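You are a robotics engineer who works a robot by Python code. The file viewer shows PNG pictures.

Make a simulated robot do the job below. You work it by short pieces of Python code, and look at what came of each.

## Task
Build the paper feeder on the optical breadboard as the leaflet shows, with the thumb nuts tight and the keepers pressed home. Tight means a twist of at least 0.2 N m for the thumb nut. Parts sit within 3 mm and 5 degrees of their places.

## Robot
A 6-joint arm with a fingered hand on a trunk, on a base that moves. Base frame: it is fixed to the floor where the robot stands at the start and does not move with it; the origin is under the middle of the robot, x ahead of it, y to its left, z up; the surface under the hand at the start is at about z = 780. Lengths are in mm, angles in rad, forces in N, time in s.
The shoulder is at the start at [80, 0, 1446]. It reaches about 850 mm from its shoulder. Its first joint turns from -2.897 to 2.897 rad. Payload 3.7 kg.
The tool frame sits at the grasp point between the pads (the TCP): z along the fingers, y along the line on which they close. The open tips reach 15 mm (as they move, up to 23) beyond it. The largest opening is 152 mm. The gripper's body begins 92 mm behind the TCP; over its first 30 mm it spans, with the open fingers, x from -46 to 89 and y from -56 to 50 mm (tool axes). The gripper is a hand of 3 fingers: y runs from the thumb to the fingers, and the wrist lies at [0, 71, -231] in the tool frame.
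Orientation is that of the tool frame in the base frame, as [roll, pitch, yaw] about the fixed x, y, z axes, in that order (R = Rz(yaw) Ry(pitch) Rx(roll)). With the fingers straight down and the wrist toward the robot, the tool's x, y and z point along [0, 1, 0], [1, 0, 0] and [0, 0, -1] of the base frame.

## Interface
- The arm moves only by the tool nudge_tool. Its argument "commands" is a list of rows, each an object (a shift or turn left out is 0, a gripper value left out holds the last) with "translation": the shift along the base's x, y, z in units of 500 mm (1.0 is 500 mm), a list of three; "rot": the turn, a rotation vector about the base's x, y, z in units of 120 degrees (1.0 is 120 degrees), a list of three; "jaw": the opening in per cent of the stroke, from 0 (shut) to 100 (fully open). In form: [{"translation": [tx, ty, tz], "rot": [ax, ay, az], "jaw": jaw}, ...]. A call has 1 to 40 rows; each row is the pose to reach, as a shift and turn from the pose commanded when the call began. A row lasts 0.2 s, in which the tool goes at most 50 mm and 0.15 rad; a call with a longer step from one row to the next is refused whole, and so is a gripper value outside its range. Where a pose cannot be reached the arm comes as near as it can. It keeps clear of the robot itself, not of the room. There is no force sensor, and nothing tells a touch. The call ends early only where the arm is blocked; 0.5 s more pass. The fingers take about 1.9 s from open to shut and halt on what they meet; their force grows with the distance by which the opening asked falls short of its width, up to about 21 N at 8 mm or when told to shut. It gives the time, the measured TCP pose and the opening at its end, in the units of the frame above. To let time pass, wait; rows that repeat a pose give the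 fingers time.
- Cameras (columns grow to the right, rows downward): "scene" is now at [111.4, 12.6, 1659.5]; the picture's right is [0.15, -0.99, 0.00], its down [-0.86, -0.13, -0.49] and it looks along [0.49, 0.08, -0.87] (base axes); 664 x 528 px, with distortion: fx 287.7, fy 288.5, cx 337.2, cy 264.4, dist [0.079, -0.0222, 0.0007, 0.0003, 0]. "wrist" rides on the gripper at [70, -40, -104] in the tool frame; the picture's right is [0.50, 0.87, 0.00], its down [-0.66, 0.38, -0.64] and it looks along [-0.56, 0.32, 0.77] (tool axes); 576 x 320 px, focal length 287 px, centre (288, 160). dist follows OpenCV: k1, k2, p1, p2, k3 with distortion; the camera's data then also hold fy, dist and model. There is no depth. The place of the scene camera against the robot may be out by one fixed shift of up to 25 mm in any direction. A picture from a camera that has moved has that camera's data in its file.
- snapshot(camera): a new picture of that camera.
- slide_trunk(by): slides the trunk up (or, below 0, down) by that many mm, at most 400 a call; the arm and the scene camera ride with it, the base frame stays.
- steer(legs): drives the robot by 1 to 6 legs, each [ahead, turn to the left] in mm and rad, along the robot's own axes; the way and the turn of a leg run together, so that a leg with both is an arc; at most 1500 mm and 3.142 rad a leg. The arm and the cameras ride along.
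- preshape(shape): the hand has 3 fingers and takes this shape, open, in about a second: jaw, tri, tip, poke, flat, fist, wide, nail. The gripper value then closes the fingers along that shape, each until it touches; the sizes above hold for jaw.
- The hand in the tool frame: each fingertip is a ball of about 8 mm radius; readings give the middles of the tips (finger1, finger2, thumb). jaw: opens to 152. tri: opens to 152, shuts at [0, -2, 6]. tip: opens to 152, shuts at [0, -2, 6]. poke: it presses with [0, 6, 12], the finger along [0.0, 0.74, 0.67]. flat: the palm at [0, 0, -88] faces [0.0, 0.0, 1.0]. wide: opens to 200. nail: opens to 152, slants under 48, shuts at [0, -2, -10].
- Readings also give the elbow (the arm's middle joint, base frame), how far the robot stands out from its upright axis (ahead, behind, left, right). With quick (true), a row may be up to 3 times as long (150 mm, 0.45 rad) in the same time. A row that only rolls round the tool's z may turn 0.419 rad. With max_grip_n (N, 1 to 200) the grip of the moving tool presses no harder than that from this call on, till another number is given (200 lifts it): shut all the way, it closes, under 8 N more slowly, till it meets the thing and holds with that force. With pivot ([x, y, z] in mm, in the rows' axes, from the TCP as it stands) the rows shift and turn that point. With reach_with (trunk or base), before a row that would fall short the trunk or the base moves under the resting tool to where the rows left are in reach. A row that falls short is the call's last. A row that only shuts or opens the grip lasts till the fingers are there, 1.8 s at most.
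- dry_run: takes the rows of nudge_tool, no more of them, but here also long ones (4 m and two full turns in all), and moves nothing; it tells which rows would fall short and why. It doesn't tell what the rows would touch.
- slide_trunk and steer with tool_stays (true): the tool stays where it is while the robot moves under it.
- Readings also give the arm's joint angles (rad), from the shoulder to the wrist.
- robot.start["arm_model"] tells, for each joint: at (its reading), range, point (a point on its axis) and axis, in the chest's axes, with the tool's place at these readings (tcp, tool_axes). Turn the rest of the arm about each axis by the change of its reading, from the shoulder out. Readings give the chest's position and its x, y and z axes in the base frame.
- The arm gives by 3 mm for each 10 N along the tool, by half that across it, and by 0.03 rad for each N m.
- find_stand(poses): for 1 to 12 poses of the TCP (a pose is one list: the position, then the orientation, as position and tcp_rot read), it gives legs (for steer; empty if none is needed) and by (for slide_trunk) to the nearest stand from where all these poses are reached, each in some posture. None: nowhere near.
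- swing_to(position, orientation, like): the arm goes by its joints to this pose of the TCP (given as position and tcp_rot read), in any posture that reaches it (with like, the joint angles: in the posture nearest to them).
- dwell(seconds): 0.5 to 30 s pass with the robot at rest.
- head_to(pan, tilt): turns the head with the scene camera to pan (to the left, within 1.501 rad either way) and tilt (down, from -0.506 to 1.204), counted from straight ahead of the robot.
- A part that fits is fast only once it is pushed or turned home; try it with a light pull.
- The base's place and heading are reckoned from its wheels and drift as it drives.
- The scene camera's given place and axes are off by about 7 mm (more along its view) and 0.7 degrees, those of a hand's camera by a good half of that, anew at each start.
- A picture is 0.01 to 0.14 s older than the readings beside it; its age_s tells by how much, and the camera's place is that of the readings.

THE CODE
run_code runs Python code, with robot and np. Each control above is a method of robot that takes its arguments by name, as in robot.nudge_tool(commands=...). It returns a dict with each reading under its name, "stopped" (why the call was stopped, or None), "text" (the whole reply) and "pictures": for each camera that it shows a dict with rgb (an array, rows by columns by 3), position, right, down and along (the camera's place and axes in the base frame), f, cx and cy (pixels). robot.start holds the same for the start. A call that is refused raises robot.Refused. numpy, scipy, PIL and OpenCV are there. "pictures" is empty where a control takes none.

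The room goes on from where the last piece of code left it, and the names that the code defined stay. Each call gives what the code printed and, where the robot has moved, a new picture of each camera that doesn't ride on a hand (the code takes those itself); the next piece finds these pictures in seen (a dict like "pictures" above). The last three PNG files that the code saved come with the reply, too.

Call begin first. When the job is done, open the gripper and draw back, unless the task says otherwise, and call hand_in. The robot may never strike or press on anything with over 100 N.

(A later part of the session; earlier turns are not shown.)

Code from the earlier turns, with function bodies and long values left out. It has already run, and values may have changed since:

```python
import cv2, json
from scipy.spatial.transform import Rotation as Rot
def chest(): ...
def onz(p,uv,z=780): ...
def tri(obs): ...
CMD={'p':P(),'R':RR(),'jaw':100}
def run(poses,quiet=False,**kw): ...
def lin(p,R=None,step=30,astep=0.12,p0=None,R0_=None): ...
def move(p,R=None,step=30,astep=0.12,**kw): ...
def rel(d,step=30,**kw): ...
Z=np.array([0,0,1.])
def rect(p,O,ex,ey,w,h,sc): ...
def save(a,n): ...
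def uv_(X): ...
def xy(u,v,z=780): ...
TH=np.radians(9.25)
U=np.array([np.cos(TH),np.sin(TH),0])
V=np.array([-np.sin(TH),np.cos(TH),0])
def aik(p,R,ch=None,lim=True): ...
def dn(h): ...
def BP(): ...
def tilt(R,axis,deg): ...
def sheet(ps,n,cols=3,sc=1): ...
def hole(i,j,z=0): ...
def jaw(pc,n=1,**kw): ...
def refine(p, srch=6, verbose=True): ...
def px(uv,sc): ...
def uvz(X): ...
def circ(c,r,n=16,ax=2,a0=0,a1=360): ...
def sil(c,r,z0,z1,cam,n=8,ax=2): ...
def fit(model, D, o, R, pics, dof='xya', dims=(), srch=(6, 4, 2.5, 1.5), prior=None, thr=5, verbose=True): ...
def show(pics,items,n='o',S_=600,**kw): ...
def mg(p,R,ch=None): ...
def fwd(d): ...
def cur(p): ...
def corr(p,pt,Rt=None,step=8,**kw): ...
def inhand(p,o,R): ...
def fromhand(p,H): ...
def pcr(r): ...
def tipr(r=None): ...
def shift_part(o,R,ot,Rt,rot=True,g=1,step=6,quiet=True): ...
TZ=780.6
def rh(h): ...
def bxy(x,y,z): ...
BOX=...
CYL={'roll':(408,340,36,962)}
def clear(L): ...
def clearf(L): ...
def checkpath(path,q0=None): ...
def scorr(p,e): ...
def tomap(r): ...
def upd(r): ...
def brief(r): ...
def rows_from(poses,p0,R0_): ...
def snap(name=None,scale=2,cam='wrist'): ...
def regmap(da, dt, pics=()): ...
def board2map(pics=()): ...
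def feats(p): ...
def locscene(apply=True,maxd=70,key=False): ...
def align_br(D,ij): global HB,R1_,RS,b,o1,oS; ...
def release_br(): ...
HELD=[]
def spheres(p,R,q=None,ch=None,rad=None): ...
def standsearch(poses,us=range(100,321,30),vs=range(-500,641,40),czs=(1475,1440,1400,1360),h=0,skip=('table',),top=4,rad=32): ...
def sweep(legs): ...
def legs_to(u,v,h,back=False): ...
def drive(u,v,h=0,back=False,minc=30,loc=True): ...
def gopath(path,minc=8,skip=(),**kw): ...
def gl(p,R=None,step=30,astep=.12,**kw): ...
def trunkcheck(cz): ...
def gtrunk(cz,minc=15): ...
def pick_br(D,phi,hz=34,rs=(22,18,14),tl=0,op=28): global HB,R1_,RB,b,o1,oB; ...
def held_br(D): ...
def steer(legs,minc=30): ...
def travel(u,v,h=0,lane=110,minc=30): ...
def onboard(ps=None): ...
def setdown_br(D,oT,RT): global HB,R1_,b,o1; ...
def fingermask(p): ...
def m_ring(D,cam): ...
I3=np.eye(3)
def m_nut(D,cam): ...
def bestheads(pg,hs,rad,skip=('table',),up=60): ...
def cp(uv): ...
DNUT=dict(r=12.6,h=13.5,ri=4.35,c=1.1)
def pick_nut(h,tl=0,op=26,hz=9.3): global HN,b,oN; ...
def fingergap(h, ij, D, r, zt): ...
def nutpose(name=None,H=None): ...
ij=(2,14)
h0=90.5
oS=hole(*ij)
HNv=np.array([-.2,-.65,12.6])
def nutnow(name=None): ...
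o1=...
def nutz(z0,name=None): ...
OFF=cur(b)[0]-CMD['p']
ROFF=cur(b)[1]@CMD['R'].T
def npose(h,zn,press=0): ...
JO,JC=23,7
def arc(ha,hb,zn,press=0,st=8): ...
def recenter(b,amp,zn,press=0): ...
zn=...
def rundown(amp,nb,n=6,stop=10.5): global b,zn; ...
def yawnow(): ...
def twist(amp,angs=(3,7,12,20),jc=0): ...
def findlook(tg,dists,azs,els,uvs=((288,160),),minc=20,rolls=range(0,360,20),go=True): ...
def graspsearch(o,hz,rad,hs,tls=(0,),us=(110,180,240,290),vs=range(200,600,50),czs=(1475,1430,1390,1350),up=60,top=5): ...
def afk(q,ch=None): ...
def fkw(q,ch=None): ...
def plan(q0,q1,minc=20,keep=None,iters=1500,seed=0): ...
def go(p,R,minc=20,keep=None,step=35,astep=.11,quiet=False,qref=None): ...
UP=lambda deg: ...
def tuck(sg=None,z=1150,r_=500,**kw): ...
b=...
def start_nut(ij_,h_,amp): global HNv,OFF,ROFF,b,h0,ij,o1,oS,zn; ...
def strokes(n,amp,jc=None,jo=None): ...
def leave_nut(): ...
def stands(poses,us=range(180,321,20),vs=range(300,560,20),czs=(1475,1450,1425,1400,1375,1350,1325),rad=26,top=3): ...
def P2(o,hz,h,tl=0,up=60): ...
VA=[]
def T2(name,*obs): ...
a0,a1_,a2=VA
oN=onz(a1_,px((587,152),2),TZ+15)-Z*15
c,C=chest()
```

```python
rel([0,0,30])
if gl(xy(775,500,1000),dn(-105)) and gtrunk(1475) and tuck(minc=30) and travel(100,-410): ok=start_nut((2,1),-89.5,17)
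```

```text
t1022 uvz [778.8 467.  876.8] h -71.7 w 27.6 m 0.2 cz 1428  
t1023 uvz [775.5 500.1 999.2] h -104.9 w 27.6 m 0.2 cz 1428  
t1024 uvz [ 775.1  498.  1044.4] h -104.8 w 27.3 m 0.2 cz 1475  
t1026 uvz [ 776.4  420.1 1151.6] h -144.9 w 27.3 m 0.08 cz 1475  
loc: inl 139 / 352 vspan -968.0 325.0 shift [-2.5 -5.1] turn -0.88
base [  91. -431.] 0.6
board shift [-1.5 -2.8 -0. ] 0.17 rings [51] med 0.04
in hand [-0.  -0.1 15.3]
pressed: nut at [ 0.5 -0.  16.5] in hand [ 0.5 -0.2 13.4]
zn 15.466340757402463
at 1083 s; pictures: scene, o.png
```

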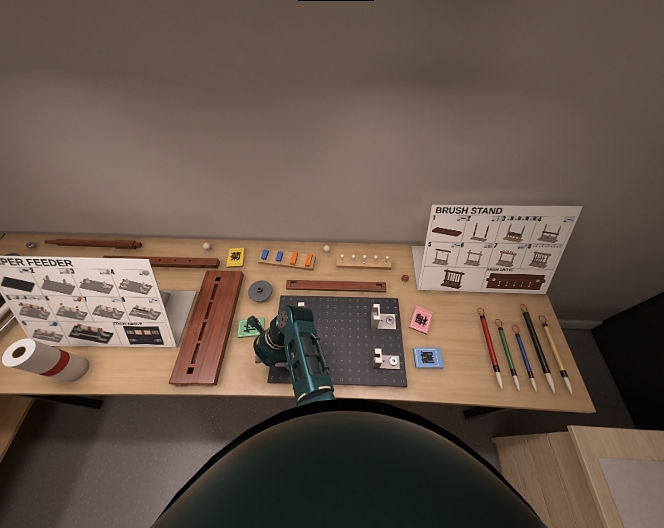

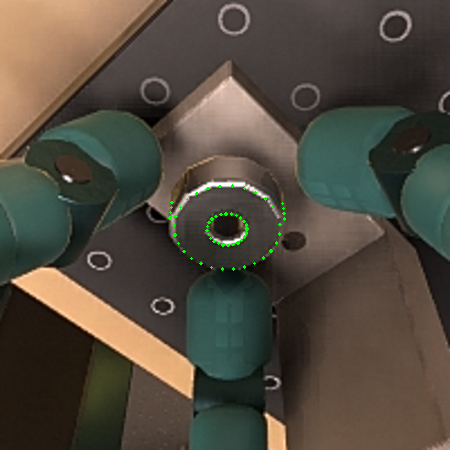

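```python
rundown(17,8,n=6)
for k in range(2): ims=twist(17,(4,9,14,22))
sheet([rect(c,oS+Z*25.1+U*20+V*20,-V,-U,40,40,7) for c in ims],'o2',6)
```

```text
[np.float64(15.47), np.float64(14.93), np.float64(14.39), np.float64(13.79), np.float64(13.26), np.float64(12.78), np.float64(12.15), np.float64(11.74), np.float64(11.78)]
lag deg: start -0.01 [(4, np.float64(0.35)), (9, np.float64(0.43)), (14, np.float64(0.96)), (22, np.float64(0.61))] open 0.19 -> twist Nm 0.24 [[17.0, 5.9], [19.1, 5.8], [18.5, 5.8]]
lag deg: start -0.07 [(4, np.float64(0.18)), (9, np.float64(0.38)), (14, np.float64(0.82)), (22, np.float64(0.49))] open 0.08 -> twist Nm 0.24 [[15.3, 5.3], [19.2, 6.0], [18.5, 4.3]]
at 1235 s; pictures: scene, o.png, o2.png
```

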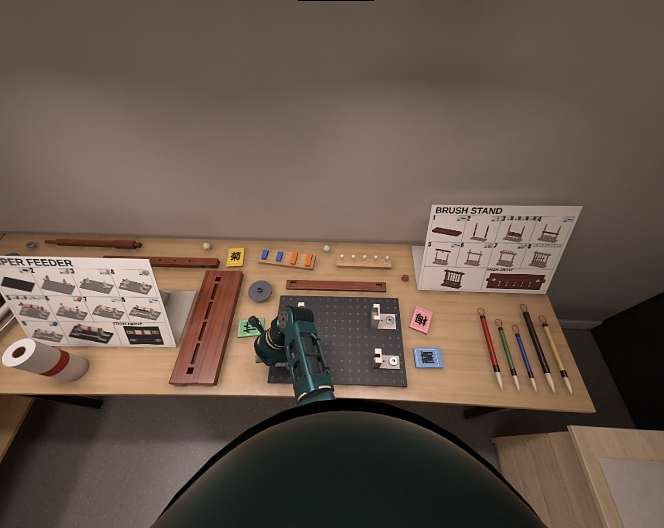

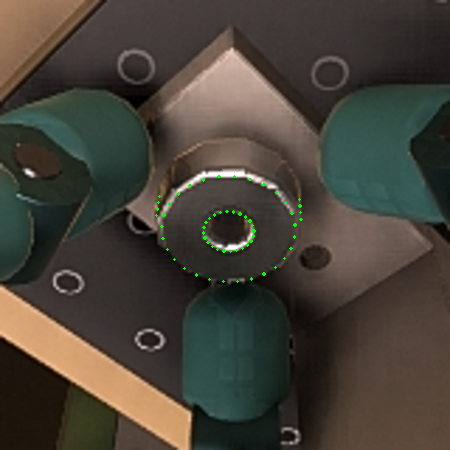

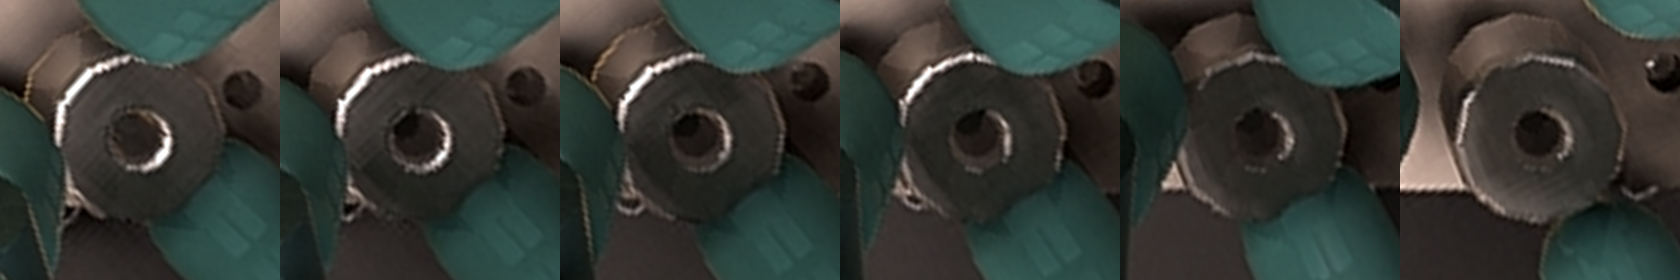

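```python
leave_nut();go(xy(500,-400,1000),dn(-120));go(bxy(470,0,1130),rh(145));travel(270,420)
go(xy(740,640,1080),dn(150));gtrunk(1340)
VA=[]
for u,v,z,h,tl in[(790,690,900,160,10),(810,700,870,150,15),(740,690,900,125,10)]:
    if go(xy(u,v,z),tilt(dn(h),V,-tl),25): VA.append(snap())
for i,p in enumerate(VA): save(cv2.resize(p['rgb'],None,fx=2,fy=2,interpolation=cv2.INTER_CUBIC),'a%d'%i)
```

```text
t1240 uvz [ 500.6 -402.7  998.3] h -120.1 w 68.5 m 0.29 cz 1474  
t1250 uvz [ 566.  -425.4 1129.9] h 145.3 w 68.5 m 0.08 cz 1474  
loc: inl 79 / 210 vspan -565.0 814.0 shift [-12.6  -8. ] turn -1.0
loc: inl 41 / 120 vspan -186.0 753.0 shift [ 1.8 -0.5] turn -0.44
base [271. 426.] -0.4
t1266 uvz [ 737.3  639.3 1080.3] h 149.9 w 68.5 m 0.17 cz 1474  
t1268 uvz [736.5 641.3 946.2] h 149.9 w 68.5 m 0.17 cz 1340  
t1269 uvz [789.9 689.1 898.4] h 159.4 w 68.9 m 0.57 cz 1340  
t1270 uvz [809.8 699.6 869.3] h 149.3 w 68.9 m 0.64 cz 1340  
t1272 uvz [741.2 690.5 899.1] h 124.5 w 68.9 m 0.14 cz 1340
at 1272 s; pictures: scene, a0.png, a1.png, a2.png
```

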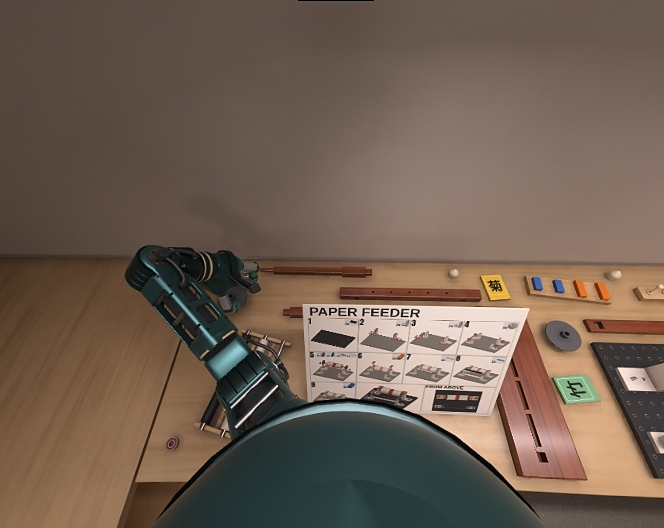

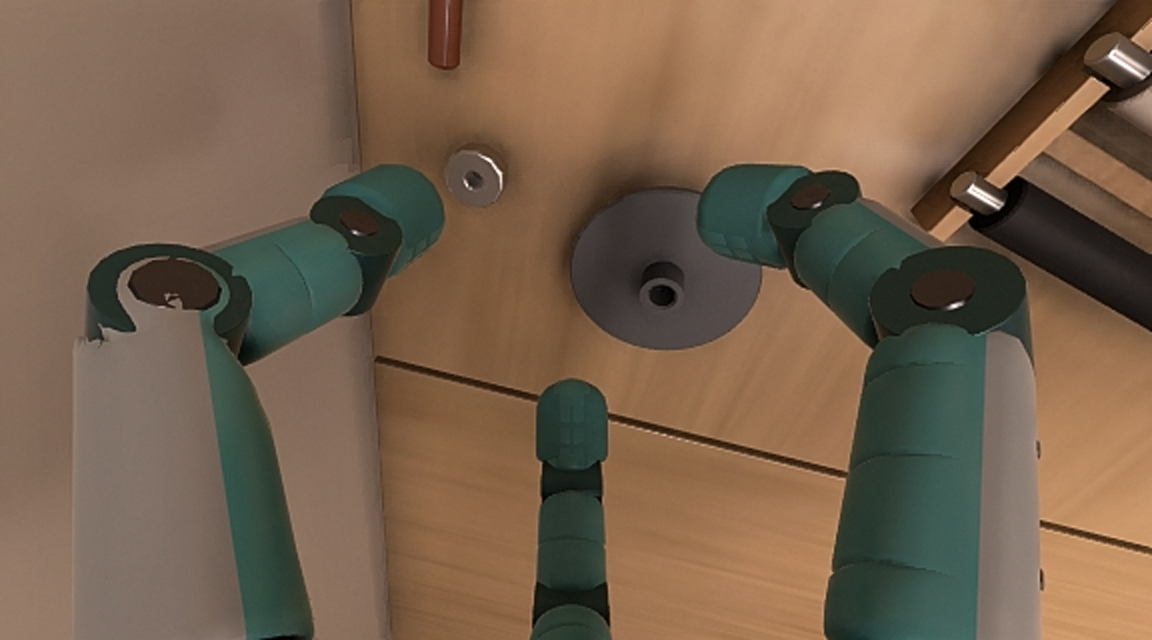

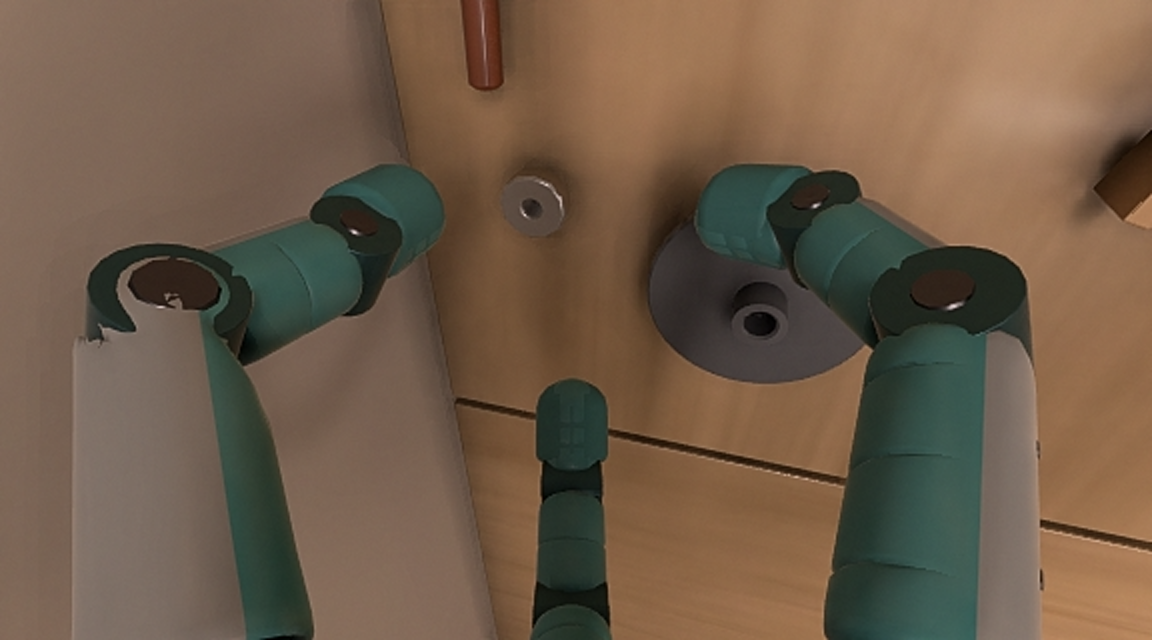

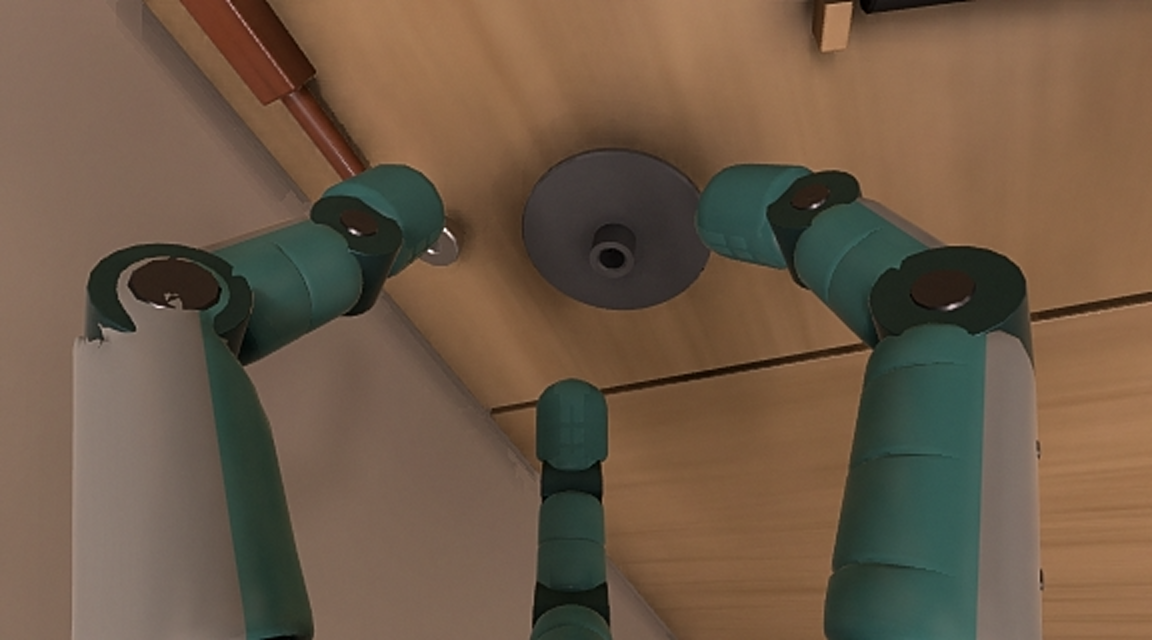

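```python
a0,a1_,a2=VA
Xn=T2('nut',(a0,(473,181)),(a1_,(532,208)));Xf=T2('hub top',(a0,(661,294)),(a1_,(761,323)),(a2,(611,258)));T2('dowel',(a0,(444,62)),(a1_,(486,84)))
for p,a in((a0,(360,170)),(a0,(374,357)),(a1_,(412,165)),(a1_,(455,400)),(a2,(300,196)),(a2,(490,411))): print('edge',uvz(onz(p,px(a,2),TZ)).round(1))
def m_flange(D,cam):
    # origin: underside of the disc; small hub up (+z), large hub down
    t=D['t'];E=[circ((0,0,t),D['R'],48),circ((0,0,0),D['R'],48),circ((0,0,t+D['hs']),D['rs'],24),circ((0,0,t+D['hs']),D['rb'],16),circ((0,0,-D['hl']),D['rl'],24),circ((0,0,-D['hl']),D['rb'],16)]+sil((0,0,0),D['rs'],t,t+D['hs'],cam,6)+sil((0,0,0),D['rl'],-D['hl'],0,cam,6)
    return E,[('cyl',(0,0,0),D['R'],0,t,2),('cyl',(0,0,0),D['rs'],t,t+D['hs'],2),('cyl',(0,0,0),D['rl'],-D['hl'],0,2)]
DF=dict(R=38,t=3,hs=15,rs=8.3,rb=5.2,hl=20,rl=12)
oF2=Xf-Z*18
oF2,_,DF2=fit(m_flange,DF,oF2,I3,VA,'xyz',dims=['R','hs','rs','rb'],srch=(5,3,2,1.5));show(VA,[(m_flange,DF2,oF2,I3)],pad=8,S_=500)
```

```text
nut [847.  720.8 787.9] 0.0
hub top [758.3 734.3 818.5] 0.6
dowel [859.9 674.1 791.4] 0.8
edge [901.7 732.5 780.6]
edge [901.3 850.8 780.6]
edge [900.  712.8 780.6]
edge [900.4 852.  780.6]
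edge [904.2 676.2 780.6]
edge [899.4 851.3 780.6]
fit n [99, 77, 109] med 0.17 uvz [758.37 734.75 802.29] yaw -9.25 zax [0. 0. 1.] {'R': 39.78, 'hs': 12.96, 'rs': 5.14, 'rb': 5.14}
at 1272 s; pictures: o.png
```

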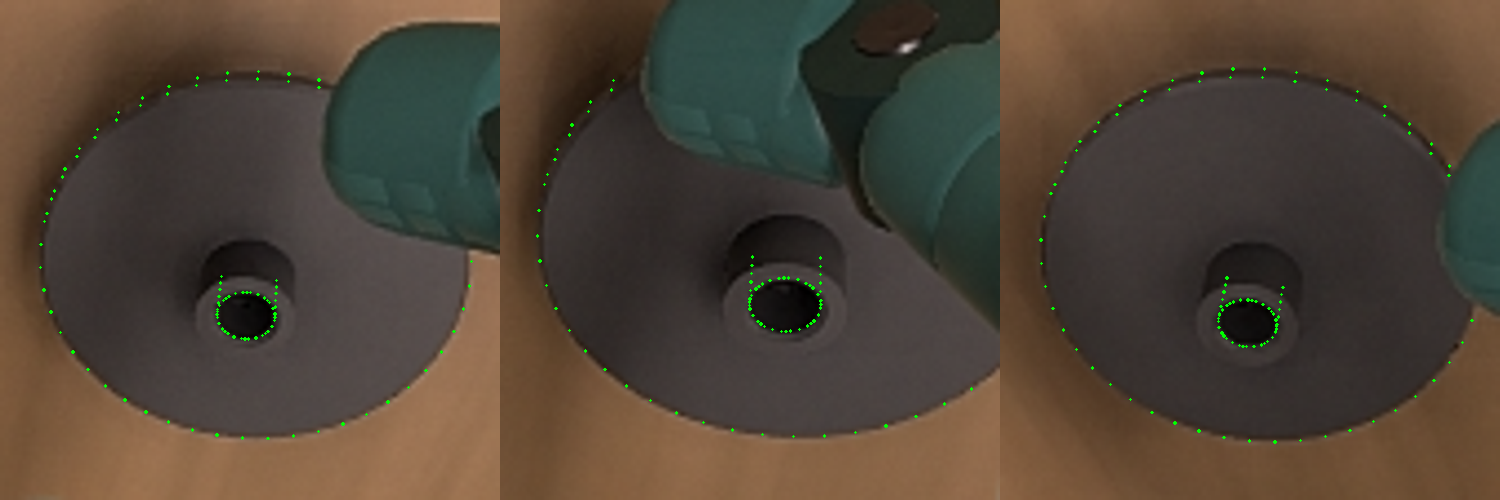

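```python
WALL=900;DF=dict(R=39.8,t=3,hs=13,rs=9,rb=5.15,hl=21.6,rl=12)
def pick_flange(o,h,op=24,name='w'):
    global b,HF
    Rg=dn(h)
    def gp(): return o+Z*(DF['t']+9.2+6)
    jaw(pcr(op))
    if not go(gp()+Z*45,Rg,25,quiet=True): return None
    b=snap();o,_,_=fit(m_flange,DF,o,I3,[b],'xy',srch=(6,4,2,1.5))
    move(gp()+Z*8,Rg,10,quiet=True)
    b=snap();o,_,_=fit(m_flange,DF,o,I3,[b],'xy',srch=(3,2,1.5));d=gp()-cur(b)[0];print('d',d.round(1))
    move(CMD['p']+d,None,4,quiet=True)
    for r_ in(18,14,11): jaw(pcr(r_),2)
    print(tipr());rel([0,0,8],4,quiet=True);rel([0,0,45],15,quiet=True)
    b=snap(name);o2,R2,_=fit(m_flange,DF,b['tp']+b['tR']@[0,0,17],I3,[b],'xyzpq',srch=(6,4,2,1.5));HF=inhand(b,o2,R2);print(HF[0],tipr());show([b],[(m_flange,DF,o2,R2)]);return True
del CYL['F2']
print([(h,mg(oF2+Z*18,dn(h)),mg(oF2+Z*80,dn(h))) for h in(130,140,150,160)])
ok=pick_flange(oF2,150)
```

```text
[(130, 0.45, 0.25), (140, 0.51, 0.33), (150, 0.59, 0.41), (160, 0.67, 0.49)]
fit n [100] med 0.17 uvz [758.39 734.2  802.29] yaw -9.25 zax [0. 0. 1.] {}
fit n [99] med 0.34 uvz [758.3  733.7  802.29] yaw -9.25 zax [0. 0. 1.] {}
d [ 0.3  1.  -7.7]
[[13.6, 3.8], [13.2, 3.2], [14.9, 3.7]]
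fit n [80] med 0.14 uvz [759.77 732.95 857.8 ] yaw -9.25 zax [ 0.019 -0.006  1.   ] {}
[ 0.148 -0.44  16.802] [[13.6, 3.8], [13.2, 3.2], [14.9, 3.7]]
at 1280 s; pictures: scene, w.png, o.png
```

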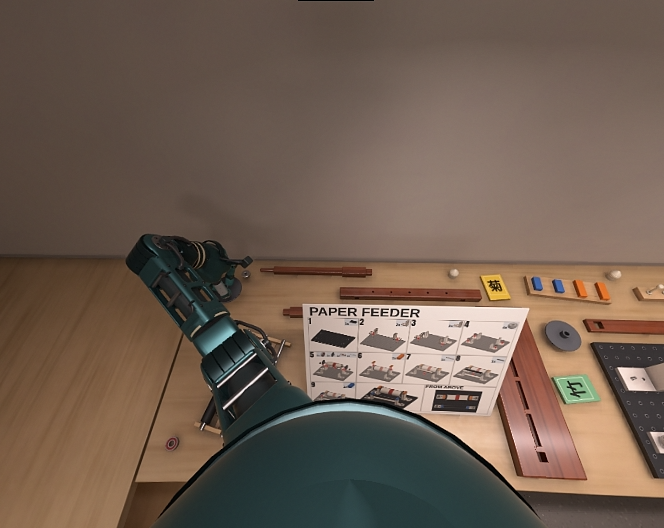

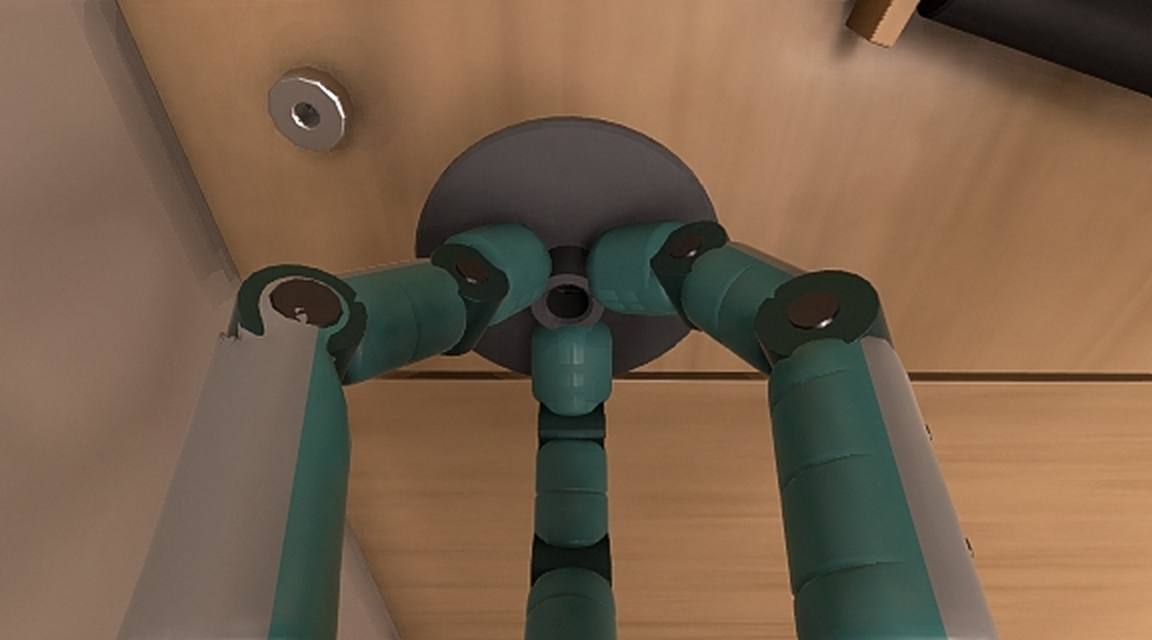

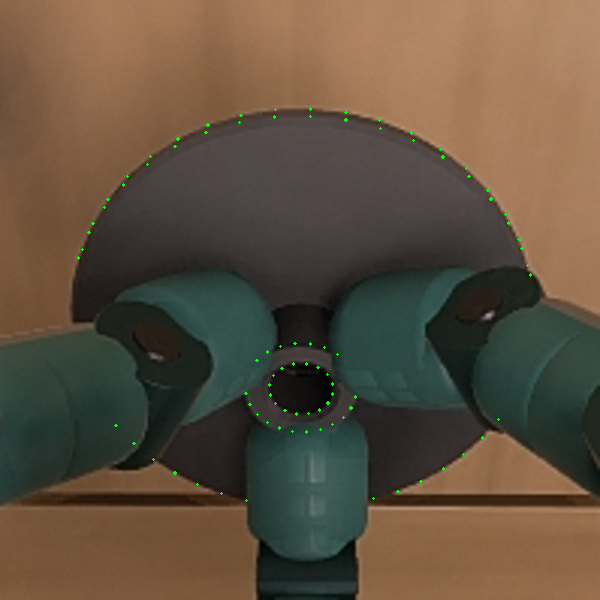

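```python
def held_flange(): HELD[:]=[(HF[0]+HF[1]@np.array([37*np.cos(a),37*np.sin(a),0]),4) for a in np.arange(8)*np.pi/4]+[(HF[0]+HF[1]@[0,0,-12],11)]
held_flange();rel([0,0,60])
if gtrunk(1475) and tuck(minc=30,keep=UP(25)) and travel(90,-200):
    oF2=xy(450,-146,TZ+DF['hl'])
    if go(oF2+Z*90,dn(120),20,UP(25)):
        b=onboard();o2,R2,_=fit(m_flange,DF,*fromhand(b,HF),[b],'xyzpq',srch=(3,2,1.5));HF=inhand(b,o2,R2)
        ax=np.cross(R2[:,2],Z);Rt=Rot.from_rotvec(ax).as_matrix()@R2
        shift_part(o2,R2,oF2+Z*8,Rt,step=15);rel([0,0,-8.5],3);jaw(12,2);jaw(22,2);HELD.clear();rel([0,0,40],10)
        b=refine(snap('w'));oF2,_,_=fit(m_flange,DF,oF2,I3,[b],'xy',srch=(4,2,1.5));CYL['F2']=(*uv_(oF2),41,819)
```

```text
t1281 uvz [759.6 734.1 933.5] h 150.2 w 20.8 m 0.28 cz 1340  
t1284 uvz [ 760.   735.6 1067.9] h 150.2 w 20.7 m 0.28 cz 1472  
t1286 uvz [ 774.2  419.4 1150.5] h 144.3 w 20.9 m 0.07 cz 1472  
loc: inl 268 / 977 vspan -966.0 767.0 shift [ 0.7 -9.1] turn -0.71
base [  83. -195.] -0.5
t1302 uvz [ 451.3 -147.4  890.8] h 120.1 w 21.2 m 0.43 cz 1472  
board shift [-2.1 -3.1 -0.1] -0.01 rings [6] med 0.04
fit n [76] med 0.14 uvz [ 454.13 -144.54  874.05] yaw -39.34 zax [ 0.007 -0.008  1.   ] {}
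t1305 uvz [ 449.  -143.1  819.9] h 120.2 w 20.9 m 0.64 cz 1472  
t1308 uvz [ 447.5 -142.5  858.2] h 120.2 w 33.2 m 0.52 cz 1472  
rings 4 corr [ 1.03 -0.68  0.18] [-0.3 -0.1 -2.4]
fit n [100] med 0.19 uvz [ 450.32 -145.2   802.2 ] yaw -9.25 zax [0. 0. 1.] {}
at 1309 s; pictures: scene, w.png
```

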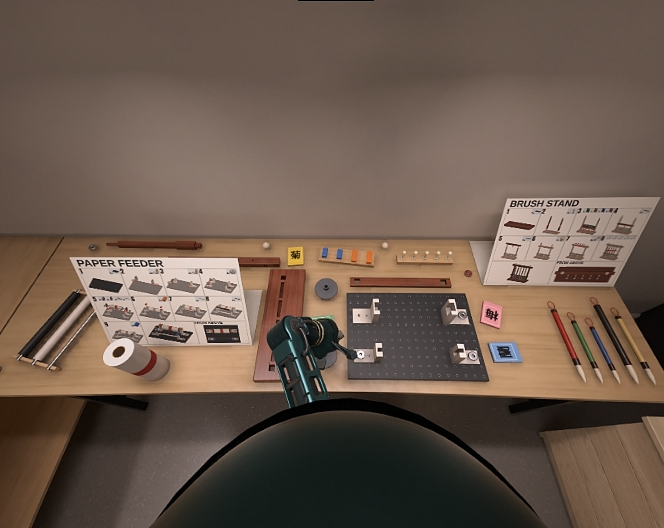

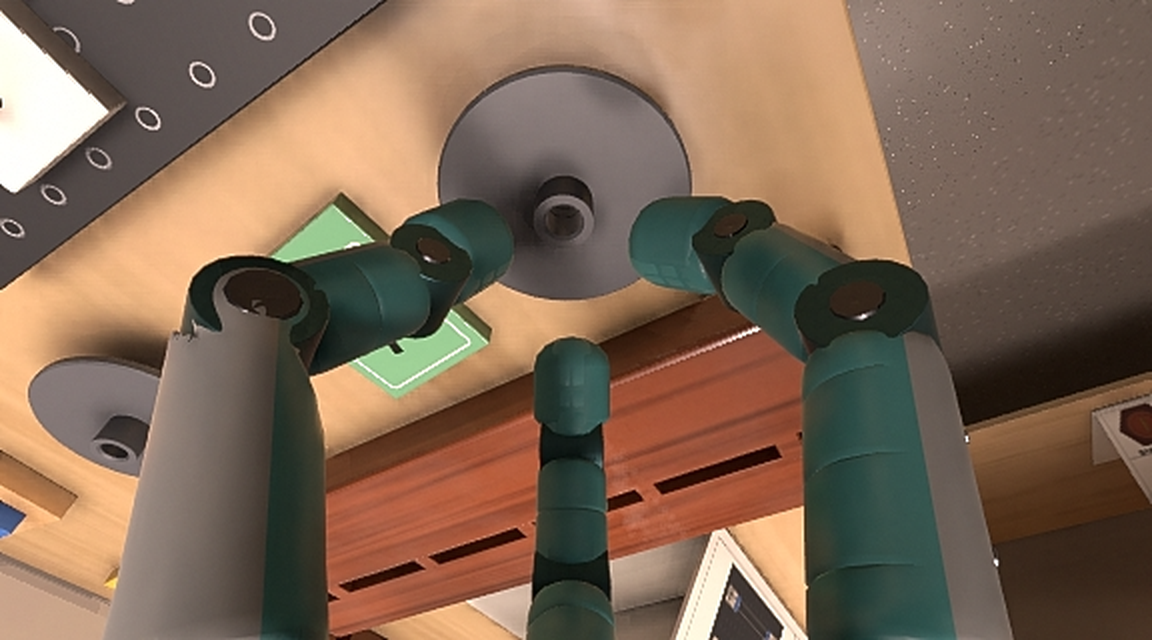

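```python
rel([0,0,50]);tuck();BOX['barC']=(845,872,330,635,803);BOX['dowel']=(853,866,630,676,796)
N4=onz(a1_,px((532,208),2),TZ+15)-Z*15;print(uvz(N4))
for h,tl in((125,4),(130,6),(135,6),(140,6)): print(h,tl,stands(P2(N4,11,h,tl),us=(260,280,300),rad=25,top=2))
```

```text
t1309 uvz [ 448.5 -145.6  910.4] h 120.1 w 33.2 m 0.37 cz 1472  
t1312 uvz [ 583.5 -198.2 1150.2] h 144.4 w 33.2 m 0.07 cz 1472  
[844.238 716.431 780.6  ]
125 4 []
130 6 []
135 6 [(35.0, 300, 420, 1325, np.float64(0.42), {'wall': 10, 'barC': 41, 'dowel': 9})]
140 6 [(32.0, 300, 420, 1325, np.float64(0.52), {'wall': 7, 'barC': 44, 'dowel': 12})]
at 1311 s; pictures: scene
```

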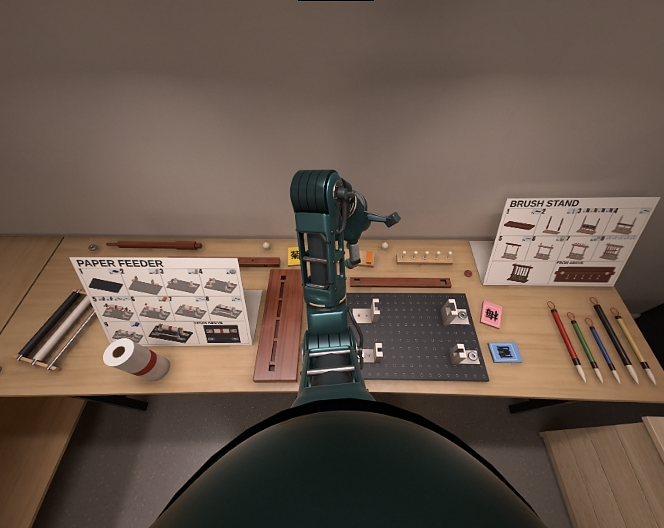

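```python
for h,tl in((120,5),(125,6),(130,7)):
  for bh in(0,30):
    out=[]
    for u in(260,280,300): out+=standsearch(P2(N4,11,h,tl,45),[u],[v for v in range(380,470,10) if np.hypot(u-400,v-790)>=368],(1350,1325,1300,1280,1260),h=bh,top=2,rad=25)
    out.sort(key=lambda a:-a[0]);print(h,tl,bh,out[:3])
```

```text
120 5 0 [(42.0, 280, 420, 1260, np.float64(0.32), {'wall': 17, 'barC': 34, 'dowel': 4}), (42.0, 280, 430, 1260, np.float64(0.3), {'wall': 17, 'barC': 34, 'dowel': 4}), (42.0, 300, 400, 1260, np.float64(0.28), {'leaf': 45, 'wall': 17, 'barC': 34, 'dowel': 4})]
120 5 30 [(42.0, 260, 420, 1260, np.float64(0.31), {'wall': 17, 'barC': 34, 'dowel': 4}), (42.0, 260, 430, 1260, np.float64(0.37), {'wall': 17, 'barC': 34, 'dowel': 4}), (42.0, 280, 400, 1260, np.float64(0.33), {'wall': 17, 'barC': 34, 'dowel': 4})]
125 6 0 [(42.0, 260, 430, 1260, np.float64(0.29), {'wall': 17, 'barC': 36, 'dowel': 6}), (42.0, 260, 440, 1260, np.float64(0.39), {'wall': 17, 'barC': 36, 'dowel': 6}), (42.0, 280, 410, 1260, np.float64(0.36), {'wall': 17, 'barC': 36, 'dowel': 6})]
125 6 30 [(42.0, 260, 410, 1260, np.float64(0.42), {'wall': 17, 'barC': 36, 'dowel': 6}), (42.0, 260, 420, 1280, np.float64(0.31), {'wall': 17, 'barC': 36, 'dowel': 6}), (42.0, 280, 380, 1260, np.float64(0.34), {'wall': 17, 'barC': 36, 'dowel': 6})]
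130 7 0 [(40.0, 260, 420, 1260, np.float64(0.39), {'wall': 15, 'barC': 39, 'dowel': 7}), (40.0, 260, 430, 1260, np.float64(0.44), {'wall': 15, 'barC': 39, 'dowel': 7}), (40.0, 280, 400, 1260, np.float64(0.41), {'leaf': 48, 'wall': 15, 'barC': 39, 'dowel': 7})]
130 7 30 [(40.0, 260, 390, 1260, np.float64(0.29), {'wall': 15, 'barC': 39, 'dowel': 7}), (40.0, 260, 400, 1260, np.float64(0.47), {'wall': 15, 'barC': 39, 'dowel': 7}), (40.0, 280, 380, 1280, np.float64(0.31), {'wall': 15, 'barC': 39, 'dowel': 7})]
at 1311 s; pictures: none, as the robot has not moved
```

```python
if travel(262,420) and steer([[0,np.radians(25)]]):
    locscene();print(uv_(BP()))
    if go(xy(740,690,1090),dn(160),30) and gtrunk(1275):
        Rg=tilt(dn(127),V,-6)
        if go(N4+Z*75-U*20,Rg,20):
            b=snap('w');oN,_,_=fit(m_nut,dict(DNUT,h=14.7),N4,I3,[b],'xy',srch=(10,6,4,2,1.5));print(mg(*P2(oN,11,127,6)[0]))
```

```text
loc: inl 71 / 198 vspan -561.0 757.0 shift [ -2.4 -10.8] turn -1.08
loc: inl 52 / 113 vspan -183.0 739.0 shift [ 0.5 -2.3] turn -0.46
base [260. 416.] -2.8
loc: inl 46 / 95 vspan -232.0 754.0 shift [-2.5 -1.8] turn 0.17
[256.475 417.496]
t1327 uvz [ 740.3  688.  1088.6] h 160.0 w 33.2 m 0.26 cz 1472  
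t1330 uvz [738.8 689.1 892.6] h 160.1 w 33.2 m 0.26 cz 1275  
t1332 uvz [824.6 715.7 853.9] h 126.7 w 33.2 m 0.36 cz 1276  
fit n [49] med 0.17 uvz [842.64 712.85 780.6 ] yaw -9.25 zax [0. 0. 1.] {}
0.44
at 1331 s; pictures: scene, w.png
```

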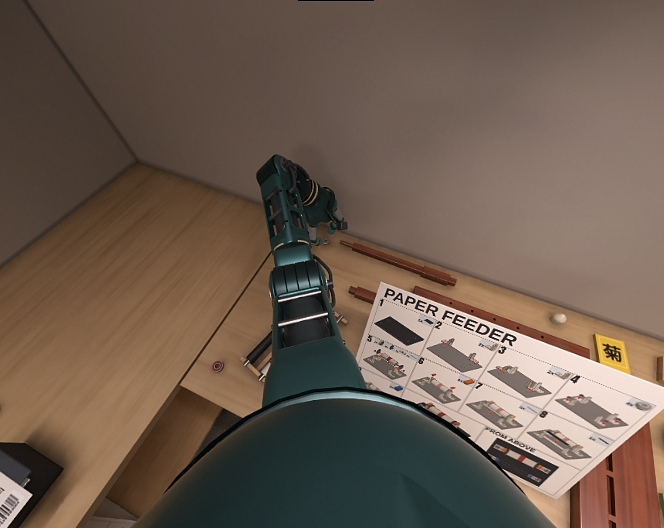

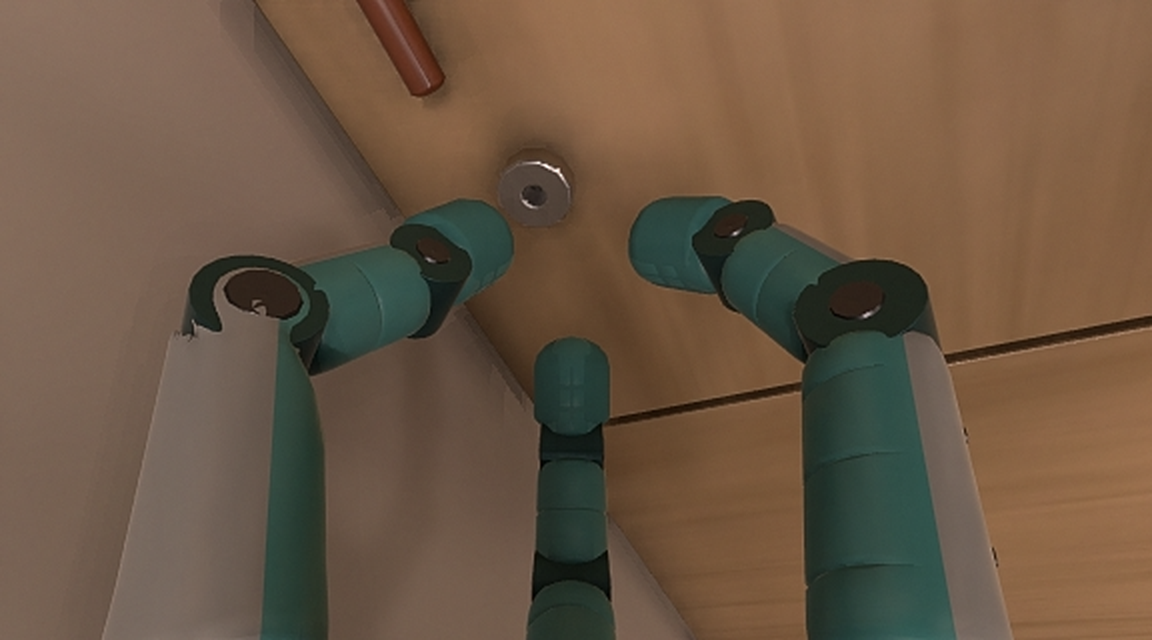

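```python
DNUT['h']=14.7;BOX['dowel']=(852,865,627,673,796)
if pick_nut(128,tl=5,op=25,hz=11.2):
    p_=CMD['p']-U*85-V*10;gl(p_,quiet=True);move(p_-Z*40,None,15,quiet=True);rel([0,0,-8.5],3);jaw(16,2);jaw(24,2);rel([0,0,30],10)
    oN=oN-U*85-V*10;ok=pick_nut(140,hz=10)
DNUT['h']=13.5
```

```text
fit n [59] med 0.14 uvz [842.4  714.22 780.6 ] yaw -9.25 zax [0. 0. 1.] {}
fit n [56] med 0.21 uvz [843.24 714.02 780.6 ] yaw -9.25 zax [0. 0. 1.] {}
d [-0.2 -0.9 -9.8]
t1335 uvz [842.  713.5 798.4] h 127.8 w 33.2 m 0.44 cz 1276  
[[18.8, 5.4], [19.3, 5.5], [20.0, 4.6]]
[[16.6, 4.0], [18.1, 3.0], [19.3, 5.3]]
[[16.6, 4.0], [18.1, 3.0], [19.3, 5.3]]
fit n [44] med 0.3 uvz [846.96 713.72 828.02] yaw -9.25 zax [0. 0. 1.] {}
[-0.553  0.106 17.284] [[16.6, 4.0], [18.1, 3.0], [19.3, 5.3]]
t1343 uvz [757.1 703.9 797.4] h 127.8 w 28.0 m 0.31 cz 1276  
t1346 uvz [757.7 703.1 826.3] h 127.8 w 36.7 m 0.24 cz 1276  
fit n [58] med 0.23 uvz [760.23 705.79 780.6 ] yaw -9.25 zax [0. 0. 1.] {}
fit n [56] med 0.17 uvz [759.57 704.1  780.6 ] yaw -9.25 zax [0. 0. 1.] {}
d [-1.7 -1.9 -9.2]
t1350 uvz [759.1 703.2 797. ] h 140.0 w 36.7 m 0.41 cz 1276  
[[21.2, 5.9], [21.0, 6.0], [20.7, 6.4]]
[[18.5, 5.3], [17.6, 4.6], [17.6, 5.5]]
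[[18.5, 5.3], [17.6, 4.6], [17.9, 5.5]]
fit n [51] med 0.37 uvz [759.79 704.17 829.2 ] yaw -9.25 zax [0. 0. 1.] {}
[-0.643  0.935 16.001] [[18.5, 5.3], [17.6, 4.6], [17.9, 5.5]]
at 1354 s; pictures: scene, w.png, o.png
```

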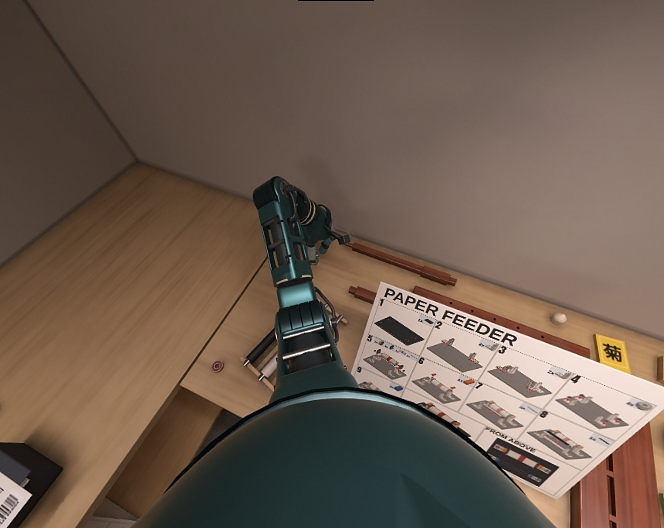

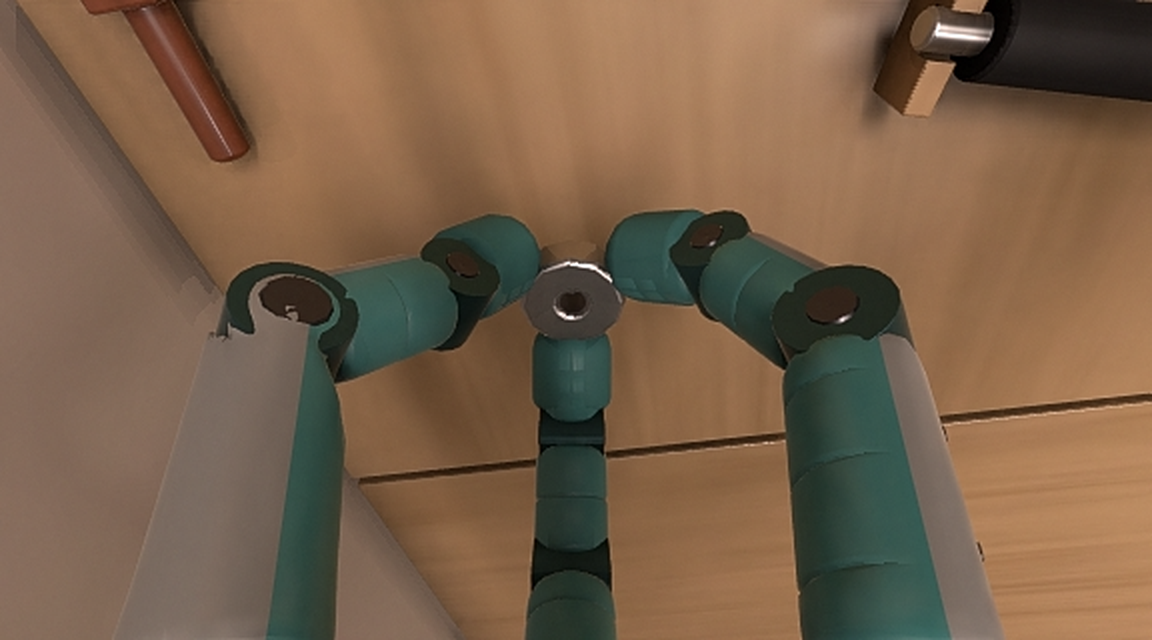

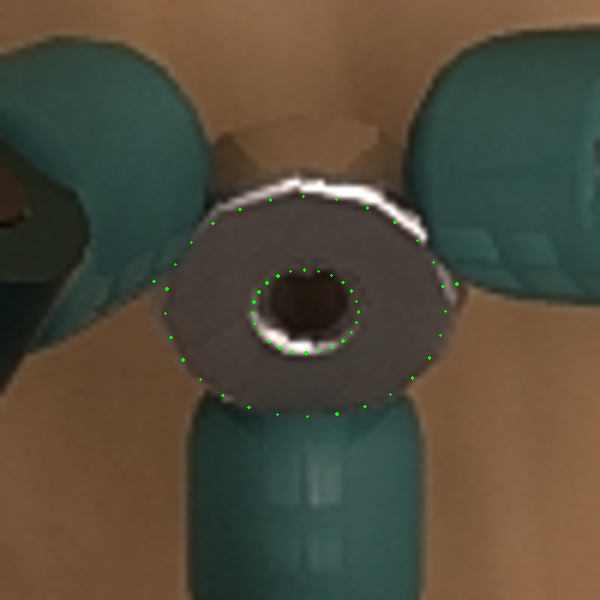

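```python
rel([0,0,35])
if gtrunk(1475) and tuck(minc=30) and steer([[0,-(BP()[2]-TH)]]) and travel(100,-400): ok=start_nut((7,1),-89.5,10.5)
```

```text
t1355 uvz [758.8 704.8 881.1] h 140.1 w 23.8 m 0.19 cz 1276  
t1358 uvz [ 760.3  703.6 1079.4] h 140.0 w 24.3 m 0.19 cz 1474  
t1360 uvz [ 722.4  609.3 1150.2] h 167.5 w 23.5 m 0.07 cz 1474  
loc: inl 123 / 369 vspan -1010.0 299.0 shift [ 9.5 -0.8] turn -0.83
base [ 110. -404.] 2.1
no ik -0.0
at 1376 s; pictures: scene
```

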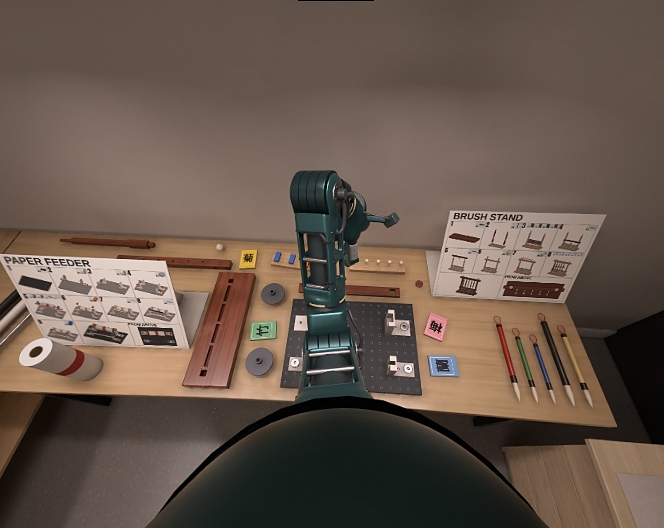

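```python
def start_nut(ij_,h_,amp):
    global ij,h0,oS,b,o1,HNv,OFF,ROFF,zn
    ij,h0=ij_,h_;oS=hole(*ij)
    if not go(xy(530,-380,950),dn(h0+15*np.sign(h0)),25,quiet=True): return False
    onboard()
    if not(gl(oS+Z*110,dn(h0),quiet=True) and gl(oS+Z*45,dn(h0),15,minc=2,quiet=True)): return False
    b,o1,H=nutpose();HNv=H[0].copy();print('in hand',HNv.round(1));corr(b,cur(b)[0],dn(h0),quiet=True);b,o1=nutnow()
    for h in(26,24,22.5,21,19,17,15.5):
        d=(oS-o1)*.7;d[2]=oS[2]+h-o1[2];move(CMD['p']+d,None,3,quiet=True);b,o1=nutnow()
        if h==24: OFF=cur(b)[0]-CMD['p']
        if o1[2]-oS[2]-h>1.5: print('blocked at',h,uvz(o1)-uvz(oS));snap('w');return False
    OFF[:2]=(cur(b)[0]-CMD['p'])[:2];ROFF=cur(b)[1]@CMD['R'].T
    rel([0,0,-2.5],quiet=True);b,o2,H=nutpose();print('pressed: nut at',(uvz(o2)-uvz(oS)).round(1),'in hand',H[0].round(1))
    if o2[2]-oS[2]>17: snap('w');return False
    run(lin(CMD['p'],tilt(CMD['R'],Z,-amp)),quiet=True);jaw(JO);zn=15.6;run(arc(-amp,amp,zn),quiet=True)
    for k in range(4):
        jaw(JC);run([npose(amp,zn,3)]+arc(amp,-amp,zn,3),quiet=True);jaw(JO);run(arc(-amp,amp,zn),quiet=True)
    b,zn=nutz(zn);recenter(b,amp,zn);print('zn',zn);show([b],[(m_nut,DNUT,oS+Z*zn,I3)],size=200,S_=450);return True
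ok=start_nut((7,1),-89.5,10.5)
if ok: rundown(10.5,3,n=10)
```

```text
board shift [-3.1 -1.8 -0.2] 0.06 rings [60] med 0.03
in hand [ 0.2 -0.  12.8]
pressed: nut at [ 0.1  0.4 16.5] in hand [ 0.5 -0.2 11.9]
zn 15.801275281444191
[np.float64(15.8), np.float64(15.35), np.float64(14.65), np.float64(14.2)]
at 1485 s; pictures: scene, o.png
```

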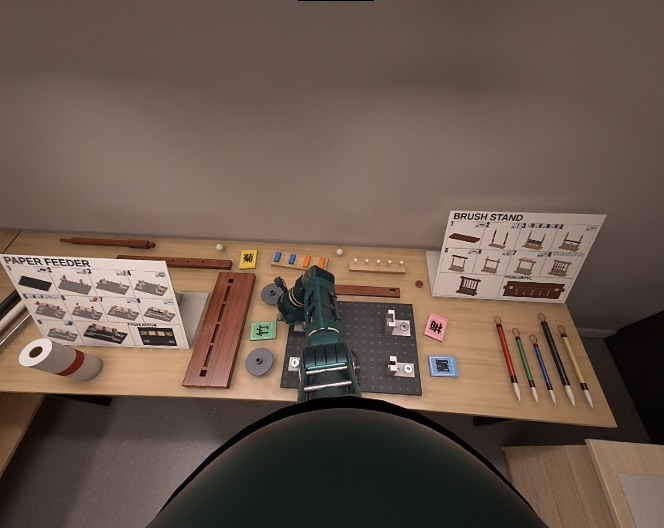

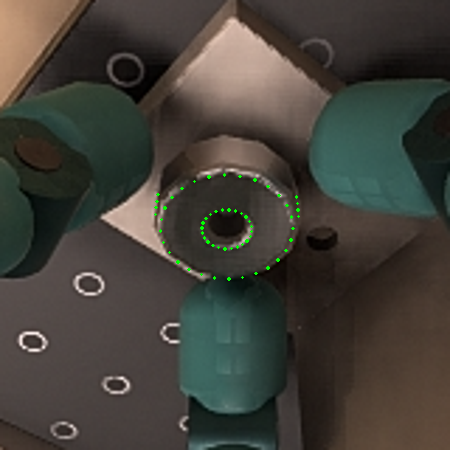

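```python
rundown(10.5,6,n=10)
for k in range(2): ims=twist(10.5,(4,9,14,19))
sheet([rect(c,oS+Z*25.1+U*20+V*20,-V,-U,40,40,7) for c in ims],'o2',6)
```

```text
[np.float64(14.2), np.float64(13.46), np.float64(13.05), np.float64(12.54), np.float64(12.15), np.float64(11.87), np.float64(11.88)]
lag deg: start -0.04 [(4, np.float64(0.41)), (9, np.float64(0.81)), (14, np.float64(0.6)), (19, np.float64(0.9))] open -0.01 -> twist Nm 0.53 [[18.4, 6.2], [16.8, 4.7], [18.8, 6.2]]
lag deg: start -0.13 [(4, np.float64(0.08)), (9, np.float64(0.56)), (14, np.float64(0.48)), (19, np.float64(0.48))] open -0.07 -> twist Nm 0.32 [[17.7, 5.7], [15.5, 4.5], [19.2, 4.3]]
at 1637 s; pictures: scene, o.png, o2.png
```

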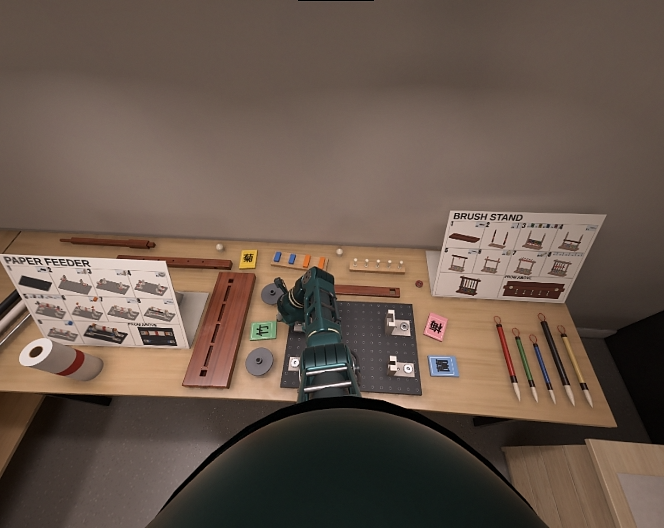

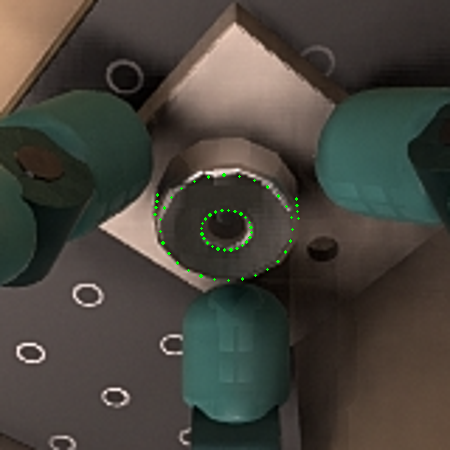

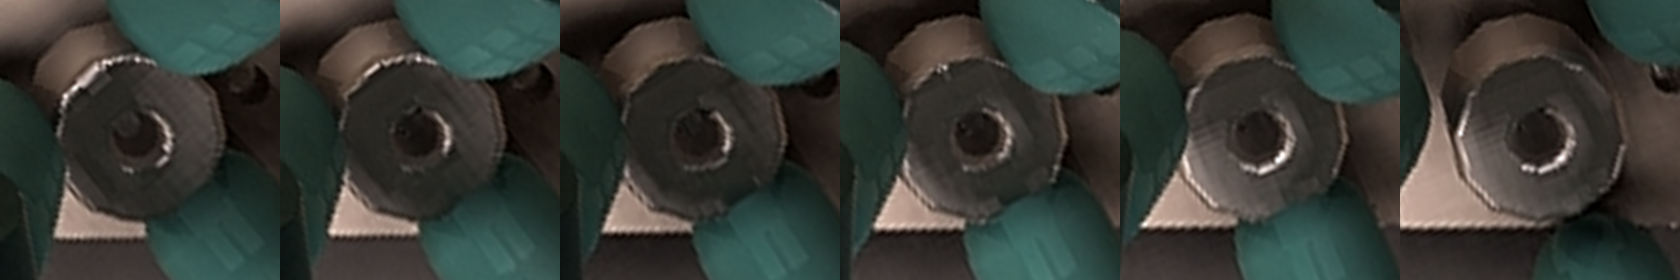

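```python
leave_nut();go(xy(500,-400,1000),dn(-120));tuck();travel(40,480)
VA=[];jaw(100)
for u,v,z,h in[(440,690,900,-100),(560,650,900,-110),(430,760,870,-80),(450,600,890,-130)]:
    if go(xy(u,v,z),dn(h),25): VA.append(snap())
sheet([p['rgb'] for p in VA],'c',2,1.6)
```

```text
t1643 uvz [ 498.  -400.4  998.6] h -120.2 w 67.4 m 0.22 cz 1472  
t1644 uvz [ 614.5 -378.5 1147.1] h -142.9 w 67.4 m 0.08 cz 1473  
loc: inl 58 / 148 vspan -553.0 765.0 shift [  3.1 -15.6] turn -1.7
loc: inl 49 / 167 vspan -484.0 802.0 shift [-0.6 -1.1] turn 0.02
base [ 34. 486.] -0.2
t1662 uvz [436.4 691.  899.7] h -100.1 w 151.0 m 0.72 cz 1473  
t1663 uvz [557.1 648.9 902.2] h -109.8 w 151.0 m 0.81 cz 1473  
t1664 uvz [428.1 761.5 873.7] h -79.8 w 151.0 m 0.73 cz 1473  
t1666 uvz [447.3 600.5 893.5] h -129.7 w 151.0 m 0.6 cz 1473
at 1666 s; pictures: scene, c.png
```

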